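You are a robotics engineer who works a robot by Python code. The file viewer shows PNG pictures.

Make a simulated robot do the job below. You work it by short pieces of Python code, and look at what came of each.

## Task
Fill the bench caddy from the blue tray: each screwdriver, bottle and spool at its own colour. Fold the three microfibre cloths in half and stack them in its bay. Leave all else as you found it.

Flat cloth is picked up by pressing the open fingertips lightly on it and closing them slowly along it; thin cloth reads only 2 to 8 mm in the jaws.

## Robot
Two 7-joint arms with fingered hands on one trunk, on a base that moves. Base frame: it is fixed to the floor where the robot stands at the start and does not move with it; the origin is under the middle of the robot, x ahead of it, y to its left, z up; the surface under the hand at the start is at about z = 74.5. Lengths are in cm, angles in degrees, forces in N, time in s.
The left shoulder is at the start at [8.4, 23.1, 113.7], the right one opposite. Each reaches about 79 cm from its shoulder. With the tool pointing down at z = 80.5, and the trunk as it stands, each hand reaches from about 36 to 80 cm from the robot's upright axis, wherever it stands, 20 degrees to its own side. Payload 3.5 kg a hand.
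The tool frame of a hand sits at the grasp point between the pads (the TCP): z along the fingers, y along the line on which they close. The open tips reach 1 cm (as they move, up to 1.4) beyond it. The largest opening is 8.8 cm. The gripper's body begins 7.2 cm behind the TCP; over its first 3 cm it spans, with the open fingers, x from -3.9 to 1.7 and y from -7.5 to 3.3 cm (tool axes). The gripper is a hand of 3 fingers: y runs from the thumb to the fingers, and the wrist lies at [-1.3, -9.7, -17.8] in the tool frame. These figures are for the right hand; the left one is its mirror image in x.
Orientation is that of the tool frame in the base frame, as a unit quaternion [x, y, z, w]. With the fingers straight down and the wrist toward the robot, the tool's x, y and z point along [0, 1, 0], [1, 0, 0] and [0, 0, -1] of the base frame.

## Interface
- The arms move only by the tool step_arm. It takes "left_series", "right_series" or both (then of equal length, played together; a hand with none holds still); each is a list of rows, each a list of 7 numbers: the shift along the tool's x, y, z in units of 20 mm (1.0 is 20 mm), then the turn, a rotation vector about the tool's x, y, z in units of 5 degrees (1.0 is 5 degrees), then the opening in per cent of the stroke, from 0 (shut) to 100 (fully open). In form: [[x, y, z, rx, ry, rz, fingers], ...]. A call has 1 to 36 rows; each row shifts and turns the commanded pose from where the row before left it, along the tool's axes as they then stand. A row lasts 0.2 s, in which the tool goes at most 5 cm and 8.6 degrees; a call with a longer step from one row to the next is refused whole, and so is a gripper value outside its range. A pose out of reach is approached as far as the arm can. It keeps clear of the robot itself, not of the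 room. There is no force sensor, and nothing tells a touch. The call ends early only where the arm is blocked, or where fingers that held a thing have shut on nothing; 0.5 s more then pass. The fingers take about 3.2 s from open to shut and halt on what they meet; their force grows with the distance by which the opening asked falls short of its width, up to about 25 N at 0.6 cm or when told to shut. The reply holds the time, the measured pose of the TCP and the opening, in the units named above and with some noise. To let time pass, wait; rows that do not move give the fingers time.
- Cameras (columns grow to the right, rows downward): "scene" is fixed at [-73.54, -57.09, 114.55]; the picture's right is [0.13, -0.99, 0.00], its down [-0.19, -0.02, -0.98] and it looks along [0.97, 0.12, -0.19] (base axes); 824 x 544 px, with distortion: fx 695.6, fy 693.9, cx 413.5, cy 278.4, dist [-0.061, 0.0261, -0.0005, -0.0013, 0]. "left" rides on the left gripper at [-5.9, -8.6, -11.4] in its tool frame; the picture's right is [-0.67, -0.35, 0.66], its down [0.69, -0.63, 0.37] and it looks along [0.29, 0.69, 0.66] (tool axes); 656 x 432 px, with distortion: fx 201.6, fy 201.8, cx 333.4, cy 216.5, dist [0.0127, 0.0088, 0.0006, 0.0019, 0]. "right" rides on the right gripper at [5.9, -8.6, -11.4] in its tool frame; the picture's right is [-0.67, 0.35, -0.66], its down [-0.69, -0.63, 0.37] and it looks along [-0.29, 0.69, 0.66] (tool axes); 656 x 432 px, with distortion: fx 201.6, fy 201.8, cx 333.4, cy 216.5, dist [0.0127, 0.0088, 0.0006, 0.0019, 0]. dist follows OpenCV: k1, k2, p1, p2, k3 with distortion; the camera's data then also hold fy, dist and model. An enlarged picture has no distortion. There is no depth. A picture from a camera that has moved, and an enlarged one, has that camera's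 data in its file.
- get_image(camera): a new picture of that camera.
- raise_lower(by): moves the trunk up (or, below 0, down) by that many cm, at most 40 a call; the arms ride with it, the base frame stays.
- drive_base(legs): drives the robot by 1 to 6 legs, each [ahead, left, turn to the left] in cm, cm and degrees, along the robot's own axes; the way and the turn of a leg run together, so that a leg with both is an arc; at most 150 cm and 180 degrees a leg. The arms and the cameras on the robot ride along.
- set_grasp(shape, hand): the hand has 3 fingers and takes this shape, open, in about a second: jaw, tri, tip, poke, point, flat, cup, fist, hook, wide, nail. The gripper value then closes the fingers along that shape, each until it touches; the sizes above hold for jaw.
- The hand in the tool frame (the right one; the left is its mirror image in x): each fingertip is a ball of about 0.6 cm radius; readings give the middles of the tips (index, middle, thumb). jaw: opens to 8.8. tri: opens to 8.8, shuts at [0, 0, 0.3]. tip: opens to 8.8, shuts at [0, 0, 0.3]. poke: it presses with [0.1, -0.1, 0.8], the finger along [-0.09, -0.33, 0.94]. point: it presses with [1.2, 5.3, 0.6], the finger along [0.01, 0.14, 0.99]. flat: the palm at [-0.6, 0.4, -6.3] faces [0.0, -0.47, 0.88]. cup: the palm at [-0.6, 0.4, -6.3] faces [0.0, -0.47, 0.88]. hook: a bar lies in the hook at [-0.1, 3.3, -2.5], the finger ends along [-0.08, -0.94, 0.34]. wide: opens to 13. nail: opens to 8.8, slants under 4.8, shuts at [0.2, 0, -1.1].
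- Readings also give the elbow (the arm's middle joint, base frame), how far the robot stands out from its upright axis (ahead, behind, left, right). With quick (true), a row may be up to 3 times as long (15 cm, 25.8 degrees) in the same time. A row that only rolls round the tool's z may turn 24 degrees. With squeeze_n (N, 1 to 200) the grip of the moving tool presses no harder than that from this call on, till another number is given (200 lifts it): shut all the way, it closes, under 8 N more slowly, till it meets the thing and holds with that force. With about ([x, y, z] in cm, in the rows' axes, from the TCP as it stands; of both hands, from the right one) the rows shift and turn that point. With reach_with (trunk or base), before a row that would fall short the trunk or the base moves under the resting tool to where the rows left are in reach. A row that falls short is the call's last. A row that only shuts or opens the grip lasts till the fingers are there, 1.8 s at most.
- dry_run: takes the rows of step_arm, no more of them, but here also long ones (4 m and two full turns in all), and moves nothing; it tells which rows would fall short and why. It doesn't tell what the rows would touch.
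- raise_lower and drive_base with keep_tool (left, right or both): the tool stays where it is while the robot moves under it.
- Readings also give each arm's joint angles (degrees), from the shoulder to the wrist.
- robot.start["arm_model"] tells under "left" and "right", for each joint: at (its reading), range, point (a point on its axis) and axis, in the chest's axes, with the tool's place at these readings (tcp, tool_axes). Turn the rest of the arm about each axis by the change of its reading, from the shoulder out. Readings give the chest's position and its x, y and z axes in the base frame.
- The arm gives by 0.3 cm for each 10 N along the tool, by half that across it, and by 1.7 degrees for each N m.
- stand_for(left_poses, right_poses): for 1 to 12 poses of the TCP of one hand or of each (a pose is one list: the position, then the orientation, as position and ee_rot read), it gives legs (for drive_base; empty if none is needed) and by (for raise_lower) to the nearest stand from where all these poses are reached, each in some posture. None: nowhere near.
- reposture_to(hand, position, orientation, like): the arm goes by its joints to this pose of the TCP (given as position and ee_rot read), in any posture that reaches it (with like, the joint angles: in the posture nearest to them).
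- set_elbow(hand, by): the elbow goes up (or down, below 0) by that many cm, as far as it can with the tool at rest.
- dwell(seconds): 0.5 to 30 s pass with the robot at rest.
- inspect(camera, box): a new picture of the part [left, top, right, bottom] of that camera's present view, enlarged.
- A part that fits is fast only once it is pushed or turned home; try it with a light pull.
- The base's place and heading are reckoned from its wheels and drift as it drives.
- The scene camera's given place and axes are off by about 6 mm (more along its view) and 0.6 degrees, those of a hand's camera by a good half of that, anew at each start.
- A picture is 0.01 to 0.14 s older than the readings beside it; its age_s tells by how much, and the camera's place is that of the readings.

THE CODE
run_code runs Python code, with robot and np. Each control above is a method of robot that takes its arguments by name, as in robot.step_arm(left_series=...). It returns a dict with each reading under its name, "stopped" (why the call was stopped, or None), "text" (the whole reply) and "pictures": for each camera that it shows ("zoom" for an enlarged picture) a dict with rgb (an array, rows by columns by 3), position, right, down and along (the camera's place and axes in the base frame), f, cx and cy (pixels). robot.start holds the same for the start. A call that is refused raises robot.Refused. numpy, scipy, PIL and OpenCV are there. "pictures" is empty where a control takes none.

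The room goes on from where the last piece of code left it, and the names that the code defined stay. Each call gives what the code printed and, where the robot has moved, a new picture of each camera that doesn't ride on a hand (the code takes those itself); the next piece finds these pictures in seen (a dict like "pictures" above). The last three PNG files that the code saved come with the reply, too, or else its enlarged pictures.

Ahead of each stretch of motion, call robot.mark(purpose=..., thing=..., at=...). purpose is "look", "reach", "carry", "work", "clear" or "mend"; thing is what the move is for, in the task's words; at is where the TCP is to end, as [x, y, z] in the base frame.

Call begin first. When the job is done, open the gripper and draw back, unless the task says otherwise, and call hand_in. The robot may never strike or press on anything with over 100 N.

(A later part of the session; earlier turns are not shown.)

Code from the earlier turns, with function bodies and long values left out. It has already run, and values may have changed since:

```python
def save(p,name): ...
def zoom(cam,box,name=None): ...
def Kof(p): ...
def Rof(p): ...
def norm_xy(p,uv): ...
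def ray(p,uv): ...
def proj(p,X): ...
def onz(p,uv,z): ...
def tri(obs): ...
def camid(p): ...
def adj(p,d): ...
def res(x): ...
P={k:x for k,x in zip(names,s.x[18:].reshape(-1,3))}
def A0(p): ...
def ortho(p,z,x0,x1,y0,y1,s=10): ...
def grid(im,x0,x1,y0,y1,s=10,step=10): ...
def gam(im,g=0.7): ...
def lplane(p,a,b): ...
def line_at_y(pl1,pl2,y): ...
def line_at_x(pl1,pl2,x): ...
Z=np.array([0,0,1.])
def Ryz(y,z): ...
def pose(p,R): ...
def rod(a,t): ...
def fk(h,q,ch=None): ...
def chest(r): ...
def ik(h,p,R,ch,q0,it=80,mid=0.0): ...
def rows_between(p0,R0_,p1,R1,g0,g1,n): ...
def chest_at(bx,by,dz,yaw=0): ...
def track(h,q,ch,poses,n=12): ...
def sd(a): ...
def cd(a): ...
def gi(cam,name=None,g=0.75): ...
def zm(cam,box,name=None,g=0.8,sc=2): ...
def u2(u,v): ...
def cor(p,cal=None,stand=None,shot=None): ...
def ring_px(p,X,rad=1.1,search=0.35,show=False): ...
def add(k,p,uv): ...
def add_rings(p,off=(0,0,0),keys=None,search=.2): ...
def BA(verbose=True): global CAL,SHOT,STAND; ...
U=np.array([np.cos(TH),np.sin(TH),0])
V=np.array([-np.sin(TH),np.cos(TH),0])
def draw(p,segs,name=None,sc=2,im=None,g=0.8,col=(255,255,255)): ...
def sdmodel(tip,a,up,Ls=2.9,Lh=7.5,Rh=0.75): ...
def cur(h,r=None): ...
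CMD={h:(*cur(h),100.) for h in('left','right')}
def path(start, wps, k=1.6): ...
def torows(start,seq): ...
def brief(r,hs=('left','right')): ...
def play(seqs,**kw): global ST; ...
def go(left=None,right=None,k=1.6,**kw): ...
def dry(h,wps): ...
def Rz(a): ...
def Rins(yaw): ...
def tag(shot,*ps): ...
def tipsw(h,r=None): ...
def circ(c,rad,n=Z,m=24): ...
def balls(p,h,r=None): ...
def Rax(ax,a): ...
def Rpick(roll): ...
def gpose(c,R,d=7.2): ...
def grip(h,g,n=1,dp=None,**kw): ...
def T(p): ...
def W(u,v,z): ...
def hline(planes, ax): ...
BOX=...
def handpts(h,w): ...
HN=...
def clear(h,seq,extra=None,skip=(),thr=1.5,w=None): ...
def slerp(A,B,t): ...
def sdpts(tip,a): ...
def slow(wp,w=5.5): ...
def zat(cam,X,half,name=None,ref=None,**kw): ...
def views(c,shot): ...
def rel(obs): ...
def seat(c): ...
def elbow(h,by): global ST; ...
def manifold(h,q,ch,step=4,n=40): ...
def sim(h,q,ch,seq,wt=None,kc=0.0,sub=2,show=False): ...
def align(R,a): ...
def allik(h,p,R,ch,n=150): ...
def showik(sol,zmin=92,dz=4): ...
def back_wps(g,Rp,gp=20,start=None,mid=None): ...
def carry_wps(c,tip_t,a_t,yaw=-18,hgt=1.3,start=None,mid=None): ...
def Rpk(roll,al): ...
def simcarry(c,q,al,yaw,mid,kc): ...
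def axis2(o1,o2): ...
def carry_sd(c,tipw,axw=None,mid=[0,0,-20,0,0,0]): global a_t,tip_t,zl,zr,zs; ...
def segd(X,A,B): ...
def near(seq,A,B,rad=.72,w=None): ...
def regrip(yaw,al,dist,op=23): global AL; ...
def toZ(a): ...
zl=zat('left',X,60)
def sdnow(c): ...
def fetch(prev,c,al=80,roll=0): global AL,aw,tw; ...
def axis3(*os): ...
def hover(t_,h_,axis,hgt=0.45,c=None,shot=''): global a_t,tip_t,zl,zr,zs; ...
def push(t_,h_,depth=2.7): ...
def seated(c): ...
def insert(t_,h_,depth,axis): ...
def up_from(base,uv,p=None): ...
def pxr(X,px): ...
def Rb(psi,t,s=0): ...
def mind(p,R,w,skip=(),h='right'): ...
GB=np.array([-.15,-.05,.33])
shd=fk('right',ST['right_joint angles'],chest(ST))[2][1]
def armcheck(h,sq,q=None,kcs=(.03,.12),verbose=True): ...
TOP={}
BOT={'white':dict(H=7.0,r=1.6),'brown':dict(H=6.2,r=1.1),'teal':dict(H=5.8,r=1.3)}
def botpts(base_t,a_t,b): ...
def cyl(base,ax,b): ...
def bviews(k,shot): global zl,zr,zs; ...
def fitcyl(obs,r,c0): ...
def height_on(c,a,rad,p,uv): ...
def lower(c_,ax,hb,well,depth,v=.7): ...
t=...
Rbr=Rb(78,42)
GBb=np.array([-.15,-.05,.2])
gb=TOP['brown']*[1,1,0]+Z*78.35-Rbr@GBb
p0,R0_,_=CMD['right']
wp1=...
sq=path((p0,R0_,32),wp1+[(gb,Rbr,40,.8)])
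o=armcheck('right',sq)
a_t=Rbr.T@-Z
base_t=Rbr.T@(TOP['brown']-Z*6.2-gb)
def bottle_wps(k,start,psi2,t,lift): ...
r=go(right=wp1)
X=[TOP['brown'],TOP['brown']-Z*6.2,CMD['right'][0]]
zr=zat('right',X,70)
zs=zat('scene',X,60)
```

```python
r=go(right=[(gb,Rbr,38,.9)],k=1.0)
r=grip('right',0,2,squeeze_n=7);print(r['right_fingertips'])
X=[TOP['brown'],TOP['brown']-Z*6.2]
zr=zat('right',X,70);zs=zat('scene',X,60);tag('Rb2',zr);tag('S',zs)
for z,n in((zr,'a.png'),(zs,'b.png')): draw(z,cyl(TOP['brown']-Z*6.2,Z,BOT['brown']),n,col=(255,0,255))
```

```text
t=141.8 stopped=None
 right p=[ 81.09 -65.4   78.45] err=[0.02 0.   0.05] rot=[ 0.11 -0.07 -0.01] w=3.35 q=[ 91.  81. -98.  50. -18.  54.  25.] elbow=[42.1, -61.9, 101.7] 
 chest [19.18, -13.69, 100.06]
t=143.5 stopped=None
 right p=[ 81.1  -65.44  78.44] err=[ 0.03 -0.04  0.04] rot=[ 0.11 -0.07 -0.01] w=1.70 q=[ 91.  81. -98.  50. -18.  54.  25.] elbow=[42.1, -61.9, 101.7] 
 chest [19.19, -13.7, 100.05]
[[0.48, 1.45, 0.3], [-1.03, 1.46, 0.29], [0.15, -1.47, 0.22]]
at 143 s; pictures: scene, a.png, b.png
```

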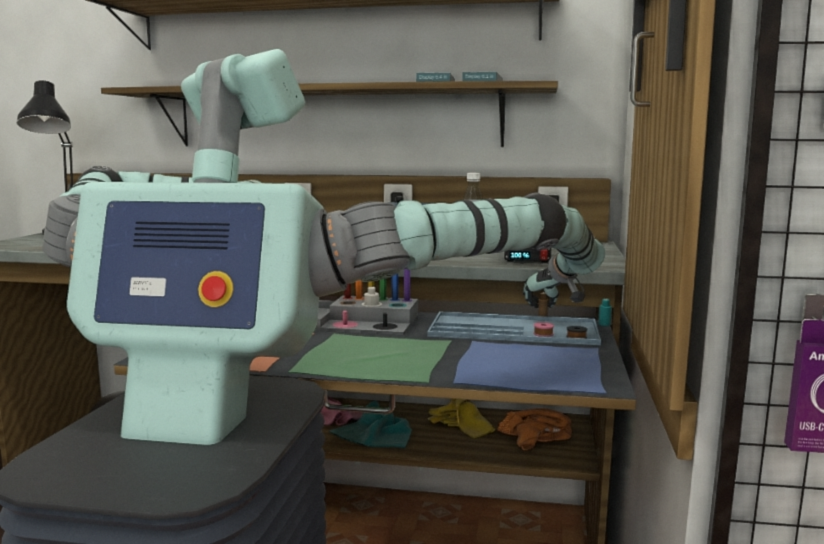

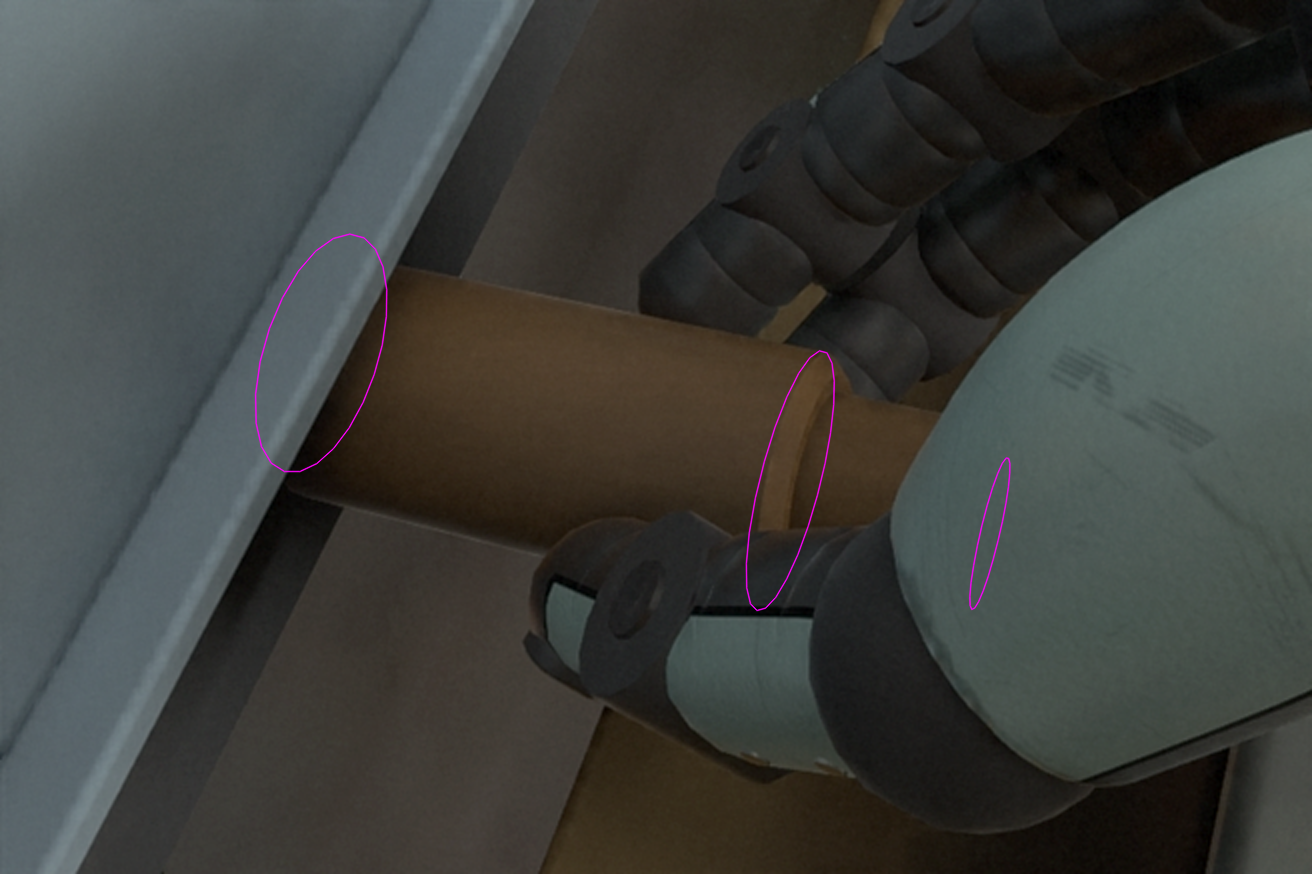

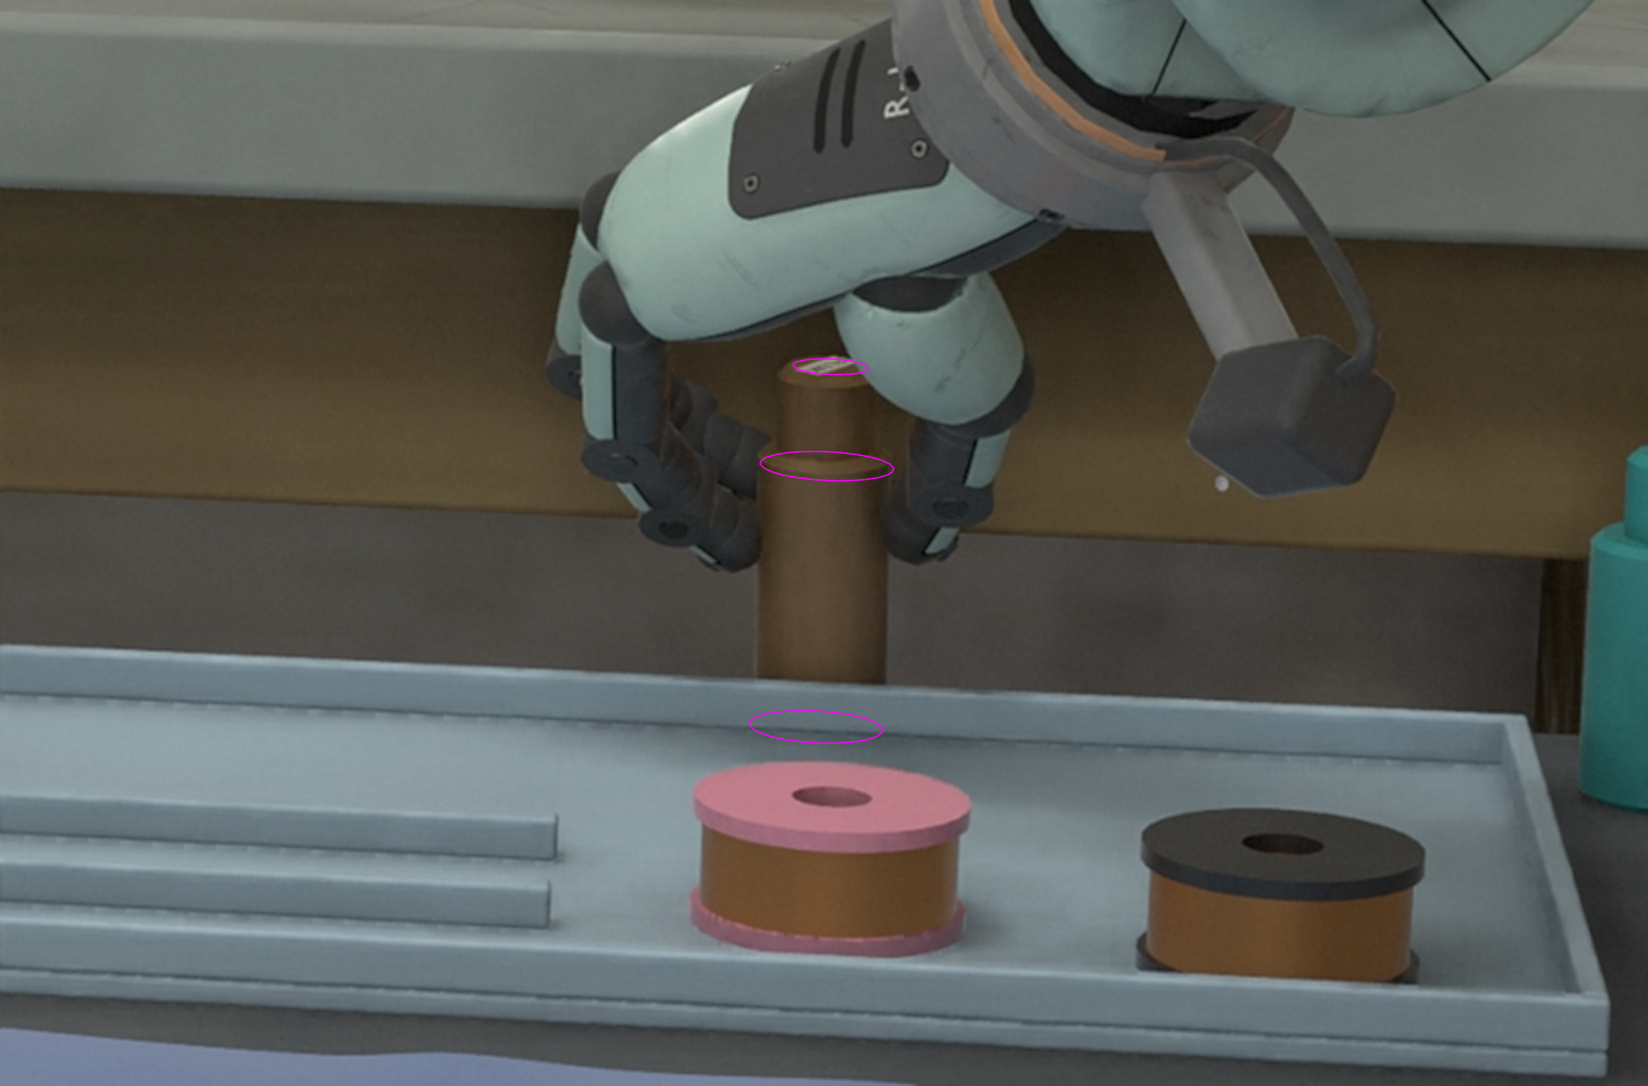

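```python
c_,ax=fitcyl([(zr,[(400,266),(780,340),(300,494),(540,553)]),(zs,[(759,590),(757,675),(888,590),(886,675)])],1.1,TOP['brown']-Z*6.15)
p,R=cur('right');a_t=R.T@-ax;base_t=R.T@(c_-p);p0,R0_,_=CMD['right']
def rimpts(base_t,a_t,b): return np.array([[*x,0.02] for x in circ(base_t,b['r'],a_t,10)+circ(base_t-a_t*b['H'],.8,a_t,6)+circ(base_t-a_t*(b['H']-1.5),b['r'],a_t,8)+circ(base_t-a_t*2,b['r'],a_t,8)])
wp2=bottle_wps('brown',CMD['right'],98,42,[(p0+Z*1.8-U*.15,R0_,0,.6),(p0+Z*2.3-U*1.6,R0_,0,.9),(p0+Z*3.6-U*4.5,R0_,0,1.6)])
sq=path(CMD['right'],wp2,k=1.3);ex=rimpts(base_t,a_t,BOT['brown'])
for i in range(9): clear('right',sq[i:i+1],ex,thr=1.0,skip=('brown','table'),w=1.8)
clear('right',sq[9:],ex,thr=1.2,skip=('brown',),w=1.8);o=armcheck('right',sq,kcs=(.01,.1))
```

```text
cyl [ 81.56 -65.61  74.81] off [ 0.27 -0.08  0.  ] tilt [-3.68  1.12] res [-0.01 -0.   -0.01 -0.01 -0.04 -0.03 -0.03 -0.03]
clear right 1 {'trayB': (0.8, 'obj7', 0)}
clear right 1 {'trayB': (0.77, 'obj7', 0)}
clear right 1 {'trayB': (0.72, 'obj7', 0)}
clear right 1 {'slab': (0.82, 'obj12', 0), 'trayB': (0.72, 'obj7', 0)}
clear right 1 {'trayB': (0.81, 'obj7', 0)}
clear right 1 {}
clear right 1 {}
clear right 1 {}
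clear right 1 {}
clear right 21 {'block': (0.87, 'obj0', 20)}
  kc 0.01 q [ 124.   64. -112.  105.  -83.   13.  131.] elb [ 49. -53. 111.] minz 102 minv -63 |q6|min 11 step 12 err 0.00
  kc 0.1 q [  96.   66.  -74.  105. -106.   38.  126.] elb [ 49. -56. 101.] minz 101 minv -63 |q6|min 29 step 9 err 0.00
at 143 s; pictures: none, as the robot has not moved
```

```python
robot.mark(purpose='carry',thing='brown bottle',at=[float(a) for a in wp2[-1][0]-Z*3])
r=go(right=wp2,k=1.3);print(r['right_fingertips']);bviews('brown','b3')
```

```text
t=150.4 stopped=None
 right p=[ 74.43 -21.87  83.22] err=[ 0.02  0.06 -0.  ] rot=[ 0.03 -0.03 -0.02] w=1.72 q=[ 130.   61. -122.  105.  -63.    6.  118.] elbow=[48.6, -51.1, 113.1] 
 chest [19.13, -13.59, 100.22]
[[0.48, 1.45, 0.3], [-1.03, 1.46, 0.29], [-0.05, -1.48, 0.26]]
at 150 s; pictures: scene, a.png, b.png, c.png
```

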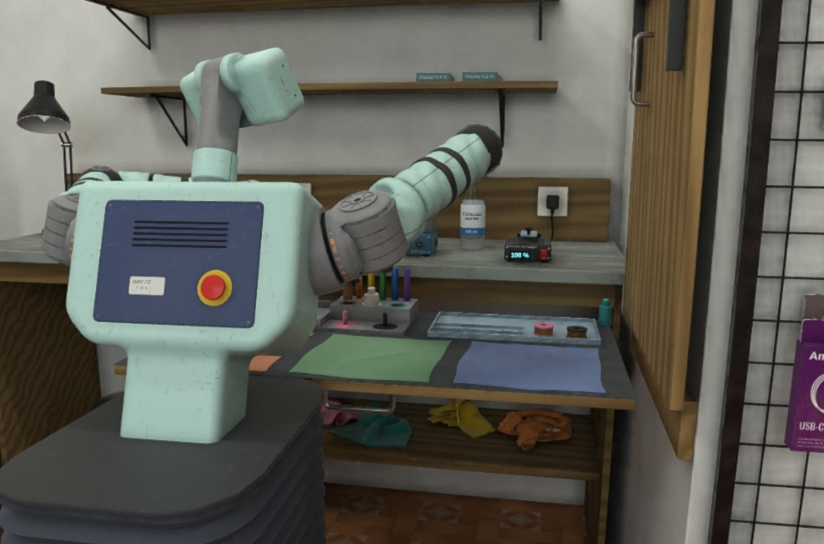

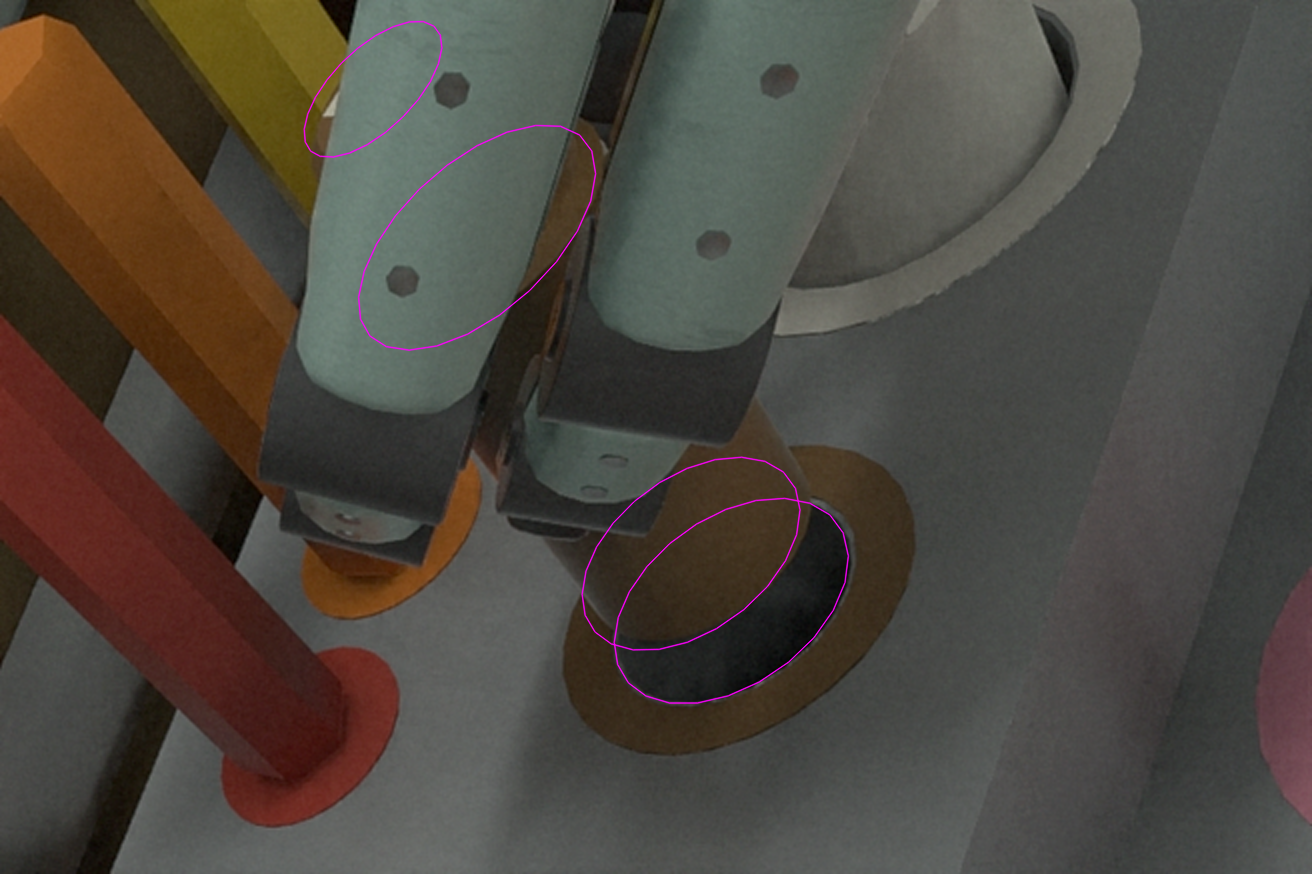

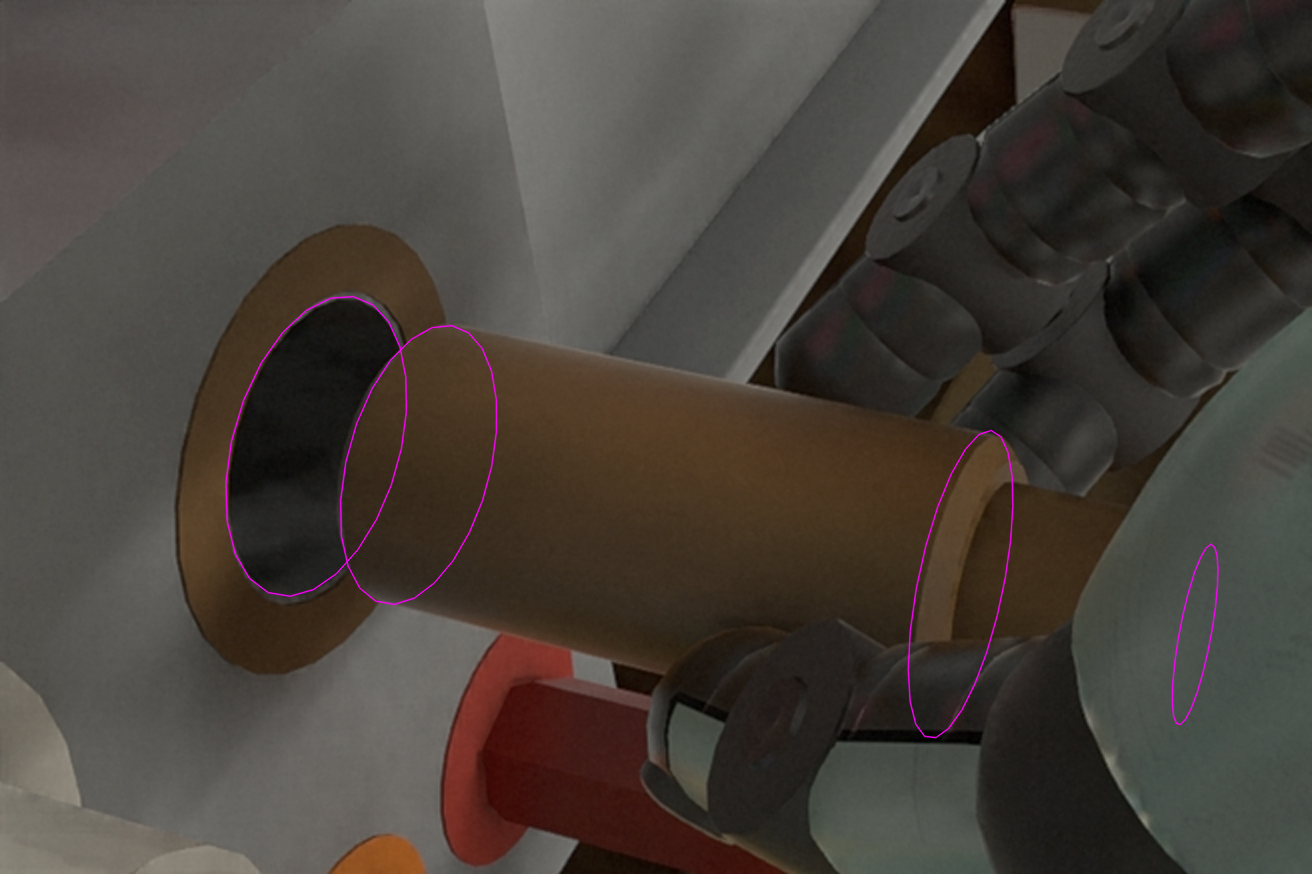

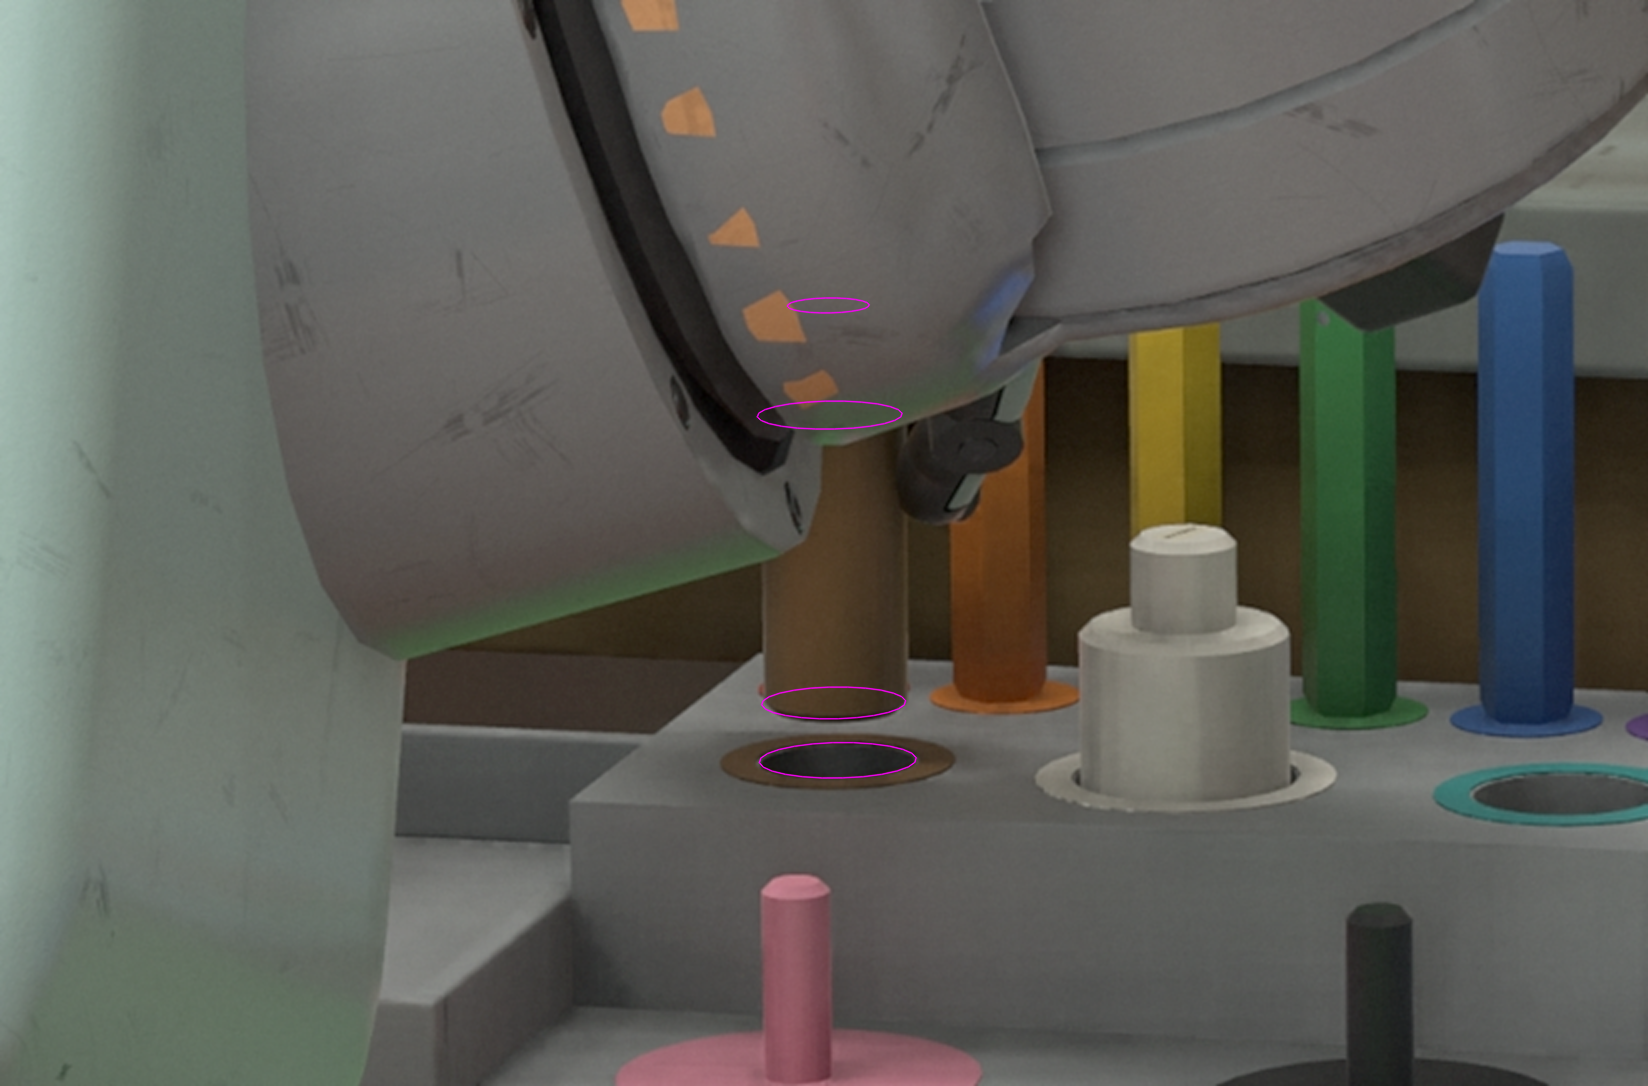

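```python
c_,ax=fitcyl([(zl,[(757,400),(803,480),(545,542),(590,608)]),(zr,[(465,328),(950,424),(410,609),(650,668)]),(zs,[(762,570),(763,680),(906,540),(909,680)])],1.1,P['w_brown'])
hb=height_on(c_,ax,.95,zs,(836,720));print(hb,tipsw('right')[:,2].min()-.6-78.68-hb)
r=lower(c_,ax,hb,P['w_brown'],2.15,.55);print(r['right_fingertips'])
z=zat('right',[P['w_brown'],P['w_brown']+Z*4],70,'a.png');z=zat('scene',[P['w_brown'],P['w_brown']+Z*4],55,'b.png')
```

```text
cyl [ 74.6  -21.93  78.67] off [-0.05 -0.    0.  ] tilt [-0.13 -0.34] res [-0.   -0.01 -0.03  0.   -0.01 -0.02 -0.01 -0.02  0.01  0.01 -0.01  0.02]
0.8580198162210941 2.5614753197030717
t=152.3 stopped=None
 right p=[ 74.54 -21.9   80.19] err=[ 0.07  0.   -0.03] rot=[-0.15 -0.09  0.05] w=1.77 q=[ 128.   58. -125.  104.  -62.    1.  118.] elbow=[49.7, -50.0, 112.2] 
 chest [19.13, -13.59, 100.22]
[[0.48, 1.45, 0.3], [-1.03, 1.46, 0.29], [0.12, -1.53, 0.18]]
at 152 s; pictures: scene, a.png, b.png
```

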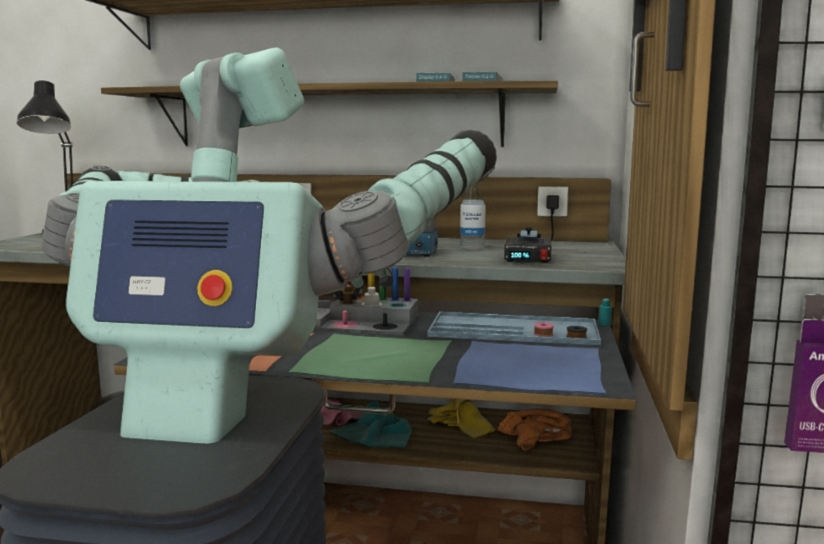

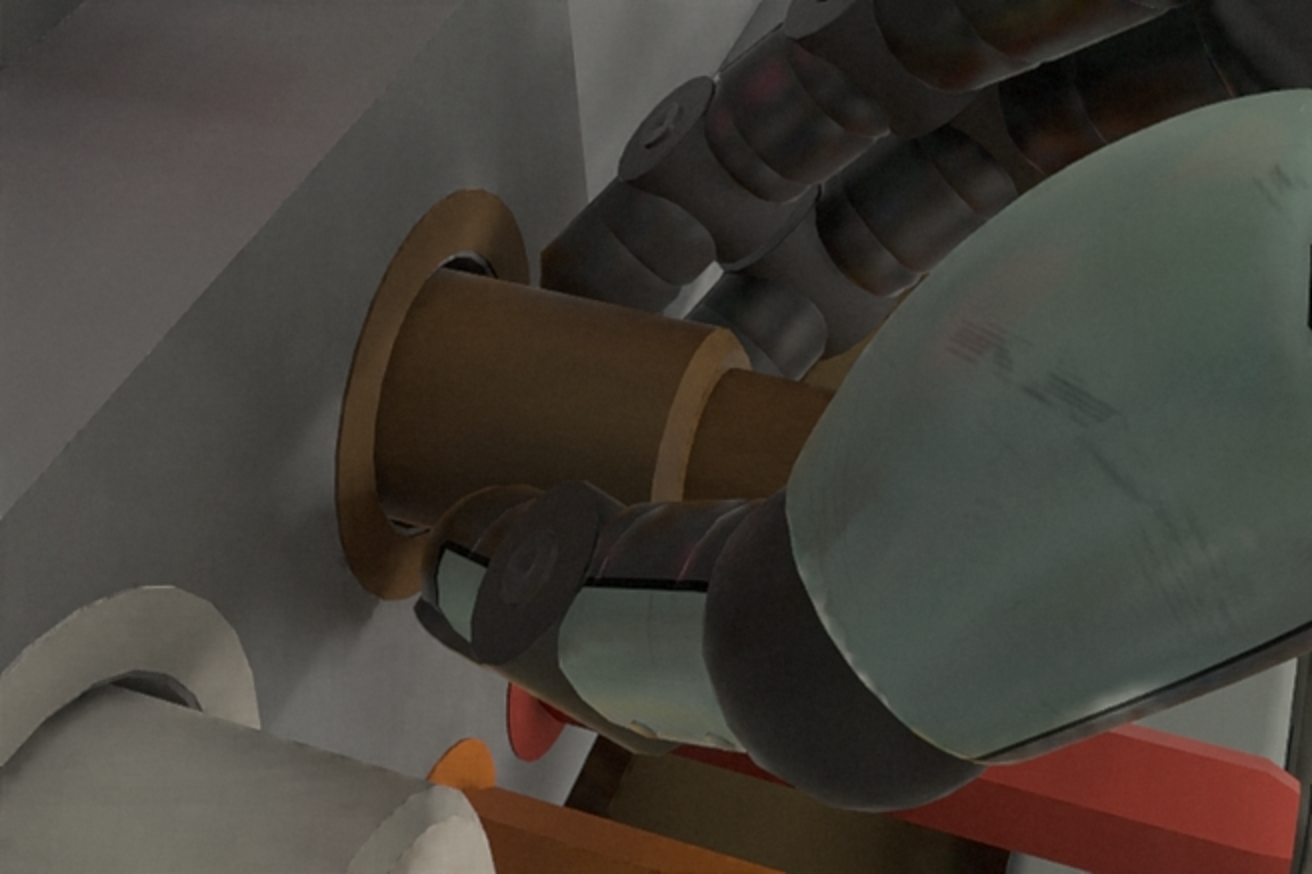

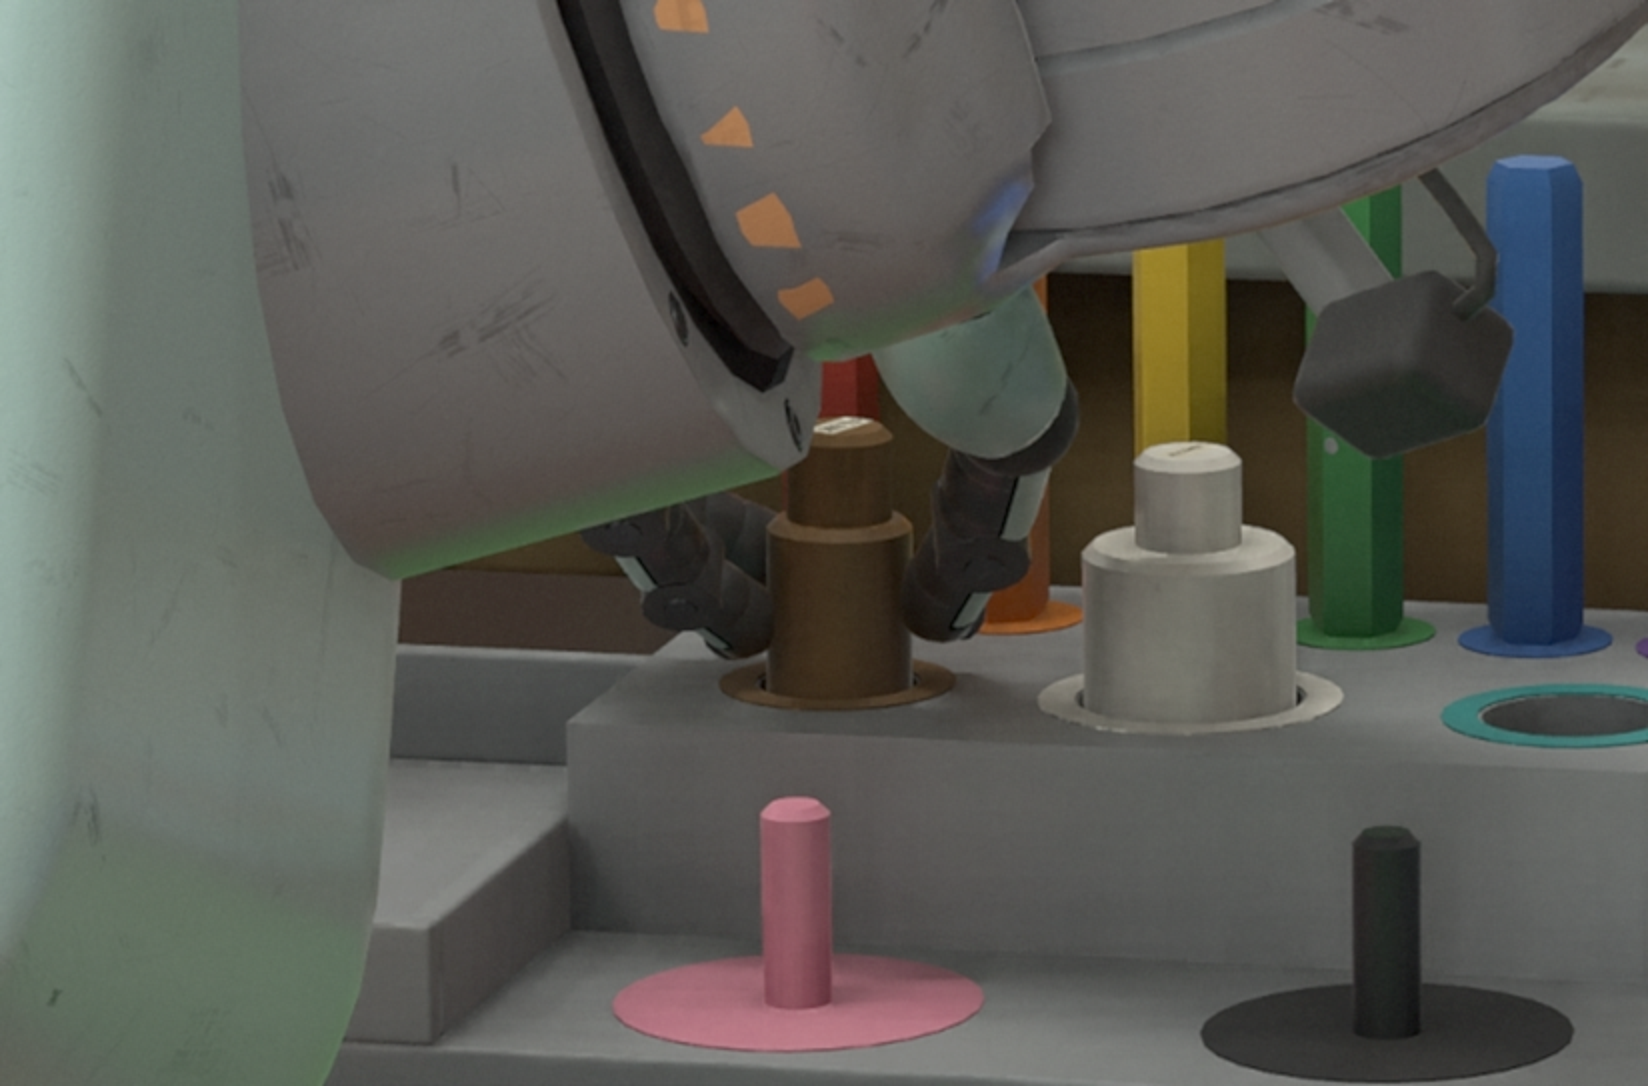

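```python
import inspect as _i
for k,v in BOX.items(): print(k,v)
print(BOT, TOP, GB if 'GB' in globals() else None)
print(HN)
print(handpts('right',3.3).round(1))
print(a_t,base_t)
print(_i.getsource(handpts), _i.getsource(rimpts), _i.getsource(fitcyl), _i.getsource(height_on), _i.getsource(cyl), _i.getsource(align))
zs=gi('scene','s.png')
```

```text
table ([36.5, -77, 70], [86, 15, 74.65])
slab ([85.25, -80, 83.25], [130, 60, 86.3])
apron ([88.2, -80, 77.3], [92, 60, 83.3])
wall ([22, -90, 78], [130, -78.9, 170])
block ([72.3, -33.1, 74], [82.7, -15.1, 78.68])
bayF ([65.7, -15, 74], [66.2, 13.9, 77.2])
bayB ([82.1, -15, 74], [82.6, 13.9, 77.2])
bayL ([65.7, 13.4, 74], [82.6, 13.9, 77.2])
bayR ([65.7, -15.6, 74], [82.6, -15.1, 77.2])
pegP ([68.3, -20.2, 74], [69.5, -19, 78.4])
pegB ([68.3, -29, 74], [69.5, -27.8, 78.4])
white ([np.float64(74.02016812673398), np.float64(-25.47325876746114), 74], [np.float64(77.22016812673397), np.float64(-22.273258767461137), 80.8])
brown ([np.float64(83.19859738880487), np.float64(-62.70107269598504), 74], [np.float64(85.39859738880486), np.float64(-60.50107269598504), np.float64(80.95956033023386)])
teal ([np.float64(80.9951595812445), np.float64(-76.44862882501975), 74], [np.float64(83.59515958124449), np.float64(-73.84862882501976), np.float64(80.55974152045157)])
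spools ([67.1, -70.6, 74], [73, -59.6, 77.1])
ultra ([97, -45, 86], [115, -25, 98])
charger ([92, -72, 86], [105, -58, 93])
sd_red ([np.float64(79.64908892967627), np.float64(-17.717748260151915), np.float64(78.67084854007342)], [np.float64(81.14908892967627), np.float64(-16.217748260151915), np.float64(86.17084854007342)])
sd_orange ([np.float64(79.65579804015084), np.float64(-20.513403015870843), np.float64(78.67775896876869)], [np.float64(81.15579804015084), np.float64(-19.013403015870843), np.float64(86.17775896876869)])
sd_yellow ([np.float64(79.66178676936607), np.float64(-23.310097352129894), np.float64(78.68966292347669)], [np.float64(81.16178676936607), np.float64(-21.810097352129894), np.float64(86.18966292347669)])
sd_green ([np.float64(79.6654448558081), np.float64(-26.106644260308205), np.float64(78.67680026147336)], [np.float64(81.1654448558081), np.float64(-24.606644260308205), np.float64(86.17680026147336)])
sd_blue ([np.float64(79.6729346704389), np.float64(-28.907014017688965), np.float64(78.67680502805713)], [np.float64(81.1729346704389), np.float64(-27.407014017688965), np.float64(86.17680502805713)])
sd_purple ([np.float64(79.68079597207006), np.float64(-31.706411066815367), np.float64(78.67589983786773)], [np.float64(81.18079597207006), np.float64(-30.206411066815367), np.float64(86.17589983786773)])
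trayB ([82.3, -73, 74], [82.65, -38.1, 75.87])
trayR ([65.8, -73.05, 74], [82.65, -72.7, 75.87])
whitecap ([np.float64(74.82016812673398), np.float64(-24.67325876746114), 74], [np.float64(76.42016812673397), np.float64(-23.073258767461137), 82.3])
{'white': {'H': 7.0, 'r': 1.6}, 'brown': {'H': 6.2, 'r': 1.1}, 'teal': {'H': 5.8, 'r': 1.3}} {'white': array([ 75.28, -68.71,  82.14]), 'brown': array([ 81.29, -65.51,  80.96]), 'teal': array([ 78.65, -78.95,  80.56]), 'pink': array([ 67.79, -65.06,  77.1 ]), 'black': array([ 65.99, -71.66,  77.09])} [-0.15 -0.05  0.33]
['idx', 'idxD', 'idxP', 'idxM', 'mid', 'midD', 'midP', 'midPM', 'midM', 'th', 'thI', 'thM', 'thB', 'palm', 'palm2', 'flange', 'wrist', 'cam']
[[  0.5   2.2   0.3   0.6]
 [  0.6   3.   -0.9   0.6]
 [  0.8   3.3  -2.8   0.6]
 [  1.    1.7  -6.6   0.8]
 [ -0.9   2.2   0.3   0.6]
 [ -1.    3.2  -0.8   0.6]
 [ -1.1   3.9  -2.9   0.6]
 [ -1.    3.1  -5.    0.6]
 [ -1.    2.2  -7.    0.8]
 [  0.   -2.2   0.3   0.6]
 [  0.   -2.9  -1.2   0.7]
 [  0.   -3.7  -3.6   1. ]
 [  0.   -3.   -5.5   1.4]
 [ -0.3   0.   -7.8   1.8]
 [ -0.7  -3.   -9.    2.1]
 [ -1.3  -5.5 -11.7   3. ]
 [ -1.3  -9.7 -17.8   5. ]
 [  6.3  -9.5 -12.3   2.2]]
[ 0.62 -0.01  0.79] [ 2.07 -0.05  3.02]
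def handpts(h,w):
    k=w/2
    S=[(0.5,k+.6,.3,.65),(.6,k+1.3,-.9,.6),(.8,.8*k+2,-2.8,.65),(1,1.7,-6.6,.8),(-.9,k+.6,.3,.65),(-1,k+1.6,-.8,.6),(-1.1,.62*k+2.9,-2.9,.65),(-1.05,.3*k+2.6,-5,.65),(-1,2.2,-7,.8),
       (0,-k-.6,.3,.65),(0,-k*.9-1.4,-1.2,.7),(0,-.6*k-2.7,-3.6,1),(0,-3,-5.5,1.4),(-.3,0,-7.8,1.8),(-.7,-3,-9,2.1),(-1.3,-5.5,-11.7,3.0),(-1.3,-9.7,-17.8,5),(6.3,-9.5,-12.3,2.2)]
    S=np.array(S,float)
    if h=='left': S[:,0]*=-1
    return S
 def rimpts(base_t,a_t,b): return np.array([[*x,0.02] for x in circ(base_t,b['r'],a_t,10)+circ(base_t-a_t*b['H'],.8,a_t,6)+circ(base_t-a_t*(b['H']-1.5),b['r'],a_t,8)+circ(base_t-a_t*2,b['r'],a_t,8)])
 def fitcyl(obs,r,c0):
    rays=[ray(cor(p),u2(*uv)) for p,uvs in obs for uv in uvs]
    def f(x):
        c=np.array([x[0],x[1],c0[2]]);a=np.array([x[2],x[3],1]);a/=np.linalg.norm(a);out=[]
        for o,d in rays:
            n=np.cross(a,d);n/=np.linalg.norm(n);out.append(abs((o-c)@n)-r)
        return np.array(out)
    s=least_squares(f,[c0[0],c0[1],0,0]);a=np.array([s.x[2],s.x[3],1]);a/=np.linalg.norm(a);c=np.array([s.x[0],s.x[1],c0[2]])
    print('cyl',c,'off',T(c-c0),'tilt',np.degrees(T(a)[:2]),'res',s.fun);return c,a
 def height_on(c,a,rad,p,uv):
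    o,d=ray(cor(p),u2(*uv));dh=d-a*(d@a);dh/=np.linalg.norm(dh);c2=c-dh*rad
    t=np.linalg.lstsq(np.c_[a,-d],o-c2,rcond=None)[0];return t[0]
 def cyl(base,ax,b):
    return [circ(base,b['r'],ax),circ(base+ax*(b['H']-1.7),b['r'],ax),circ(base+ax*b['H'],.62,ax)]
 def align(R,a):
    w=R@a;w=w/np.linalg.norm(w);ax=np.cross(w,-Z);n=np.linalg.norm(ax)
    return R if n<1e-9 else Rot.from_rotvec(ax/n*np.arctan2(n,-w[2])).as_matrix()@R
at 152 s; pictures: s.png
```

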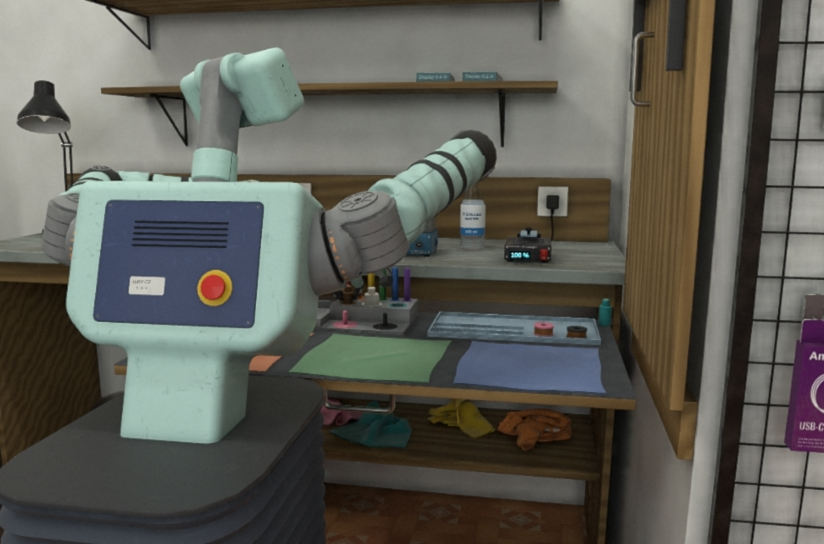

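```python
wb=T(P['w_brown']);print(wb)
BOX['brown']=([wb[0]-1.1,wb[1]-1.1,74],[wb[0]+1.1,wb[1]+1.1,81.6])
p,R,g=CMD['right']
tb=TOP['teal'].copy();tb[2]=77.9
for psi in (30,40,50,60):
  for t in (40,50,58):
    Rt=Rb(psi,t);pt=tb-Rt@np.array([-.15,0,.33])
    print(psi,t,mind(pt,Rt,3.6,skip=('teal',)),mind(pt-Rt[:,2]*3,Rt,3.8,skip=('teal',)),np.linalg.norm(pt+Rt@[-1.3,-9.7,-17.8]-shd).round(1))
print(shd)
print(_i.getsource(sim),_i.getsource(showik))
```

```text
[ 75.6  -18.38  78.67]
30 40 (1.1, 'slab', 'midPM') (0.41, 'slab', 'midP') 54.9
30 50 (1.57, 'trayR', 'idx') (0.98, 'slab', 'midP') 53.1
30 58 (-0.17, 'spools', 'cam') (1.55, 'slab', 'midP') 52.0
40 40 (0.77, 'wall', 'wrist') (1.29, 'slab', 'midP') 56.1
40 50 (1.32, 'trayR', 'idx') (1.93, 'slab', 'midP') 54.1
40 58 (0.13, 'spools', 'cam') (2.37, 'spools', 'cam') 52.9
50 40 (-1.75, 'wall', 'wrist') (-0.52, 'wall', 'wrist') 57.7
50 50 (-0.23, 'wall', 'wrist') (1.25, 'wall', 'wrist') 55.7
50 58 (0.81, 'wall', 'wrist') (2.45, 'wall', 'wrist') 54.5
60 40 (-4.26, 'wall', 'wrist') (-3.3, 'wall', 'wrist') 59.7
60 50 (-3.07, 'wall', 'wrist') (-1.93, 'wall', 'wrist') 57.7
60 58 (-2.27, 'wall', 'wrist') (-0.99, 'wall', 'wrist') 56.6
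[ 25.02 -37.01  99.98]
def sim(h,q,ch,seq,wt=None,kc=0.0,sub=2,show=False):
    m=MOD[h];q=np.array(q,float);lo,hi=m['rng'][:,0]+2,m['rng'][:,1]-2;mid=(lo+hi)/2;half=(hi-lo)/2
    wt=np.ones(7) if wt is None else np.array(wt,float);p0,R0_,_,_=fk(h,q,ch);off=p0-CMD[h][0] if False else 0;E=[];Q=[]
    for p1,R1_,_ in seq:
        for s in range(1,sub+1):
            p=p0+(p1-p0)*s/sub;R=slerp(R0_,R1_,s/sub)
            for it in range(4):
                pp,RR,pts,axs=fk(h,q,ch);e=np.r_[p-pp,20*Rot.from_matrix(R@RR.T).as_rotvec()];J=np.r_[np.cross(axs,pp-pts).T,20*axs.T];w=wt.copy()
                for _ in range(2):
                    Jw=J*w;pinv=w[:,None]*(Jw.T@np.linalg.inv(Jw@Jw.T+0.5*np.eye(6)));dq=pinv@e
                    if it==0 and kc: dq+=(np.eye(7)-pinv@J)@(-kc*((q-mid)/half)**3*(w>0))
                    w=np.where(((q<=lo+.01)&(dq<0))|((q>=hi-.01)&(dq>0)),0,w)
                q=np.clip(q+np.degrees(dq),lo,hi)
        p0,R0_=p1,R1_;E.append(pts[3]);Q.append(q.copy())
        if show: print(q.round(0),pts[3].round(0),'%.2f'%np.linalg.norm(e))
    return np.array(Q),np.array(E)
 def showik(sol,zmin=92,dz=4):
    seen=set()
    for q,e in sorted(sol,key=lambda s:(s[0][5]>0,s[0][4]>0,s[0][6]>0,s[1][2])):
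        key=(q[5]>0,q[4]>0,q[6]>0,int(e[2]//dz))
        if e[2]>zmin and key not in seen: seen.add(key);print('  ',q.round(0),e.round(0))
at 152 s; pictures: none, as the robot has not moved
```

```python
Rt=Rb(37,50);pt=tb-Rt@np.array([-.15,0,.33])
p,R,g=CMD['right']
pre=pt-Rt[:,2]*3.6
wps=slow([(p-R[:,2]*4.2+Z*.3,R,34,1.6),(W(71,-33,85),slerp(R,Rt,.25),38),(W(73,-55,83.5),slerp(R,Rt,.8),42),(pre,Rt,44,2.2)])
sq=path((p,R,33),wps)
clear('right',sq,skip=('brown',),thr=1.5);clear('right',sq[3:],thr=1.5)
o=armcheck('right',sq,kcs=(.005,.05,.12))
for q,e in zip(*o[0]): print(q.round(),e.round())
print(T(pre),T(pt))
```

```text
clear right 27 {'block': (0.43, 'idx', 0), 'white': (0.5, 'thI', 0), 'teal': (1.43, 'mid', 26), 'whitecap': (0.66, 'thM', 0)}
clear right 24 {'brown': (1.39, 'idx', 0), 'teal': (1.43, 'mid', 23)}
  kc 0.005 q [ 105.   94. -121.   73.   16.   -0.   40.] elb [ 37. -64. 107.] minz 107 minv -64 |q6|min 0 step 41 err 0.00
  kc 0.05 q [ 105.   94. -120.   73.   40.   -0.   17.] elb [ 37. -64. 106.] minz 106 minv -64 |q6|min 0 step 41 err 0.00
  kc 0.12 q [ 102.   94. -116.   73.   74.   -1.  -18.] elb [ 37. -64. 106.] minz 106 minv -64 |q6|min 0 step 41 err 0.00
[ 128.   59. -125.  104.  -61.    1.  118.] [ 50. -50. 112.]
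[ 130.   59. -126.  105.  -61.    1.  119.] [ 50. -50. 113.]
[ 134.   60. -129.  107.  -60.    0.  120.] [ 49. -50. 114.]
[ 138.   61. -132.  110.  -59.   -1.  121.] [ 48. -50. 116.]
[ 142.   62. -137.  113.  -57.   -4.  121.] [ 47. -51. 117.]
[ 147.   64. -144.  116.  -55.   -7.  121.] [ 45. -51. 118.]
[ 148.   70. -145.  119.  -29.   -6.   93.] [ 44. -54. 118.]
[ 148.   76. -145.  121.    9.   -6.   52.] [ 42. -56. 117.]
[ 148.   83. -145.  122.   34.   -9.   25.] [ 39. -59. 116.]
[ 148.   88. -145.  123.   43.  -12.   16.] [ 38. -61. 115.]
[ 147.   93. -145.  123.   45.  -15.   14.] [ 36. -62. 114.]
[ 147.   97. -145.  123.   45.  -18.   13.] [ 35. -63. 112.]
[ 146.  100. -145.  122.   44.  -20.   14.] [ 33. -64. 111.]
[ 145.  103. -145.  120.   43.  -22.   15.] [ 32. -64. 111.]
[ 144.  105. -144.  119.   41.  -24.   17.] [ 31. -65. 110.]
[ 143.  107. -143.  116.   39.  -25.   20.] [ 30. -65. 109.]
[ 141.  107. -143.  113.   37.  -24.   22.] [ 30. -65. 109.]
[ 139.  106. -143.  110.   35.  -22.   23.] [ 31. -65. 109.]
[ 136.  105. -142.  106.   32.  -18.   26.] [ 31. -65. 109.]
[ 133.  103. -140.  101.   29.  -16.   29.] [ 32. -65. 109.]
[ 129.  102. -138.   97.   25.  -13.   32.] [ 33. -65. 109.]
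[ 124.  100. -134.   92.   22.  -10.   35.] [ 34. -64. 109.]
[ 118.   99. -130.   87.   19.   -7.   38.] [ 35. -64. 108.]
[ 113.   97. -126.   82.   18.   -5.   39.] [ 36. -64. 108.]
[ 108.   95. -122.   76.   17.   -2.   40.] [ 37. -64. 107.]
[ 106.   94. -121.   74.   16.   -1.   40.] [ 37. -64. 107.]
[ 105.   94. -121.   73.   16.   -0.   40.] [ 37. -64. 107.]
[ 80.43 -72.67  80.31] [ 82.08 -74.87  78.  ]
at 152 s; pictures: none, as the robot has not moved
```

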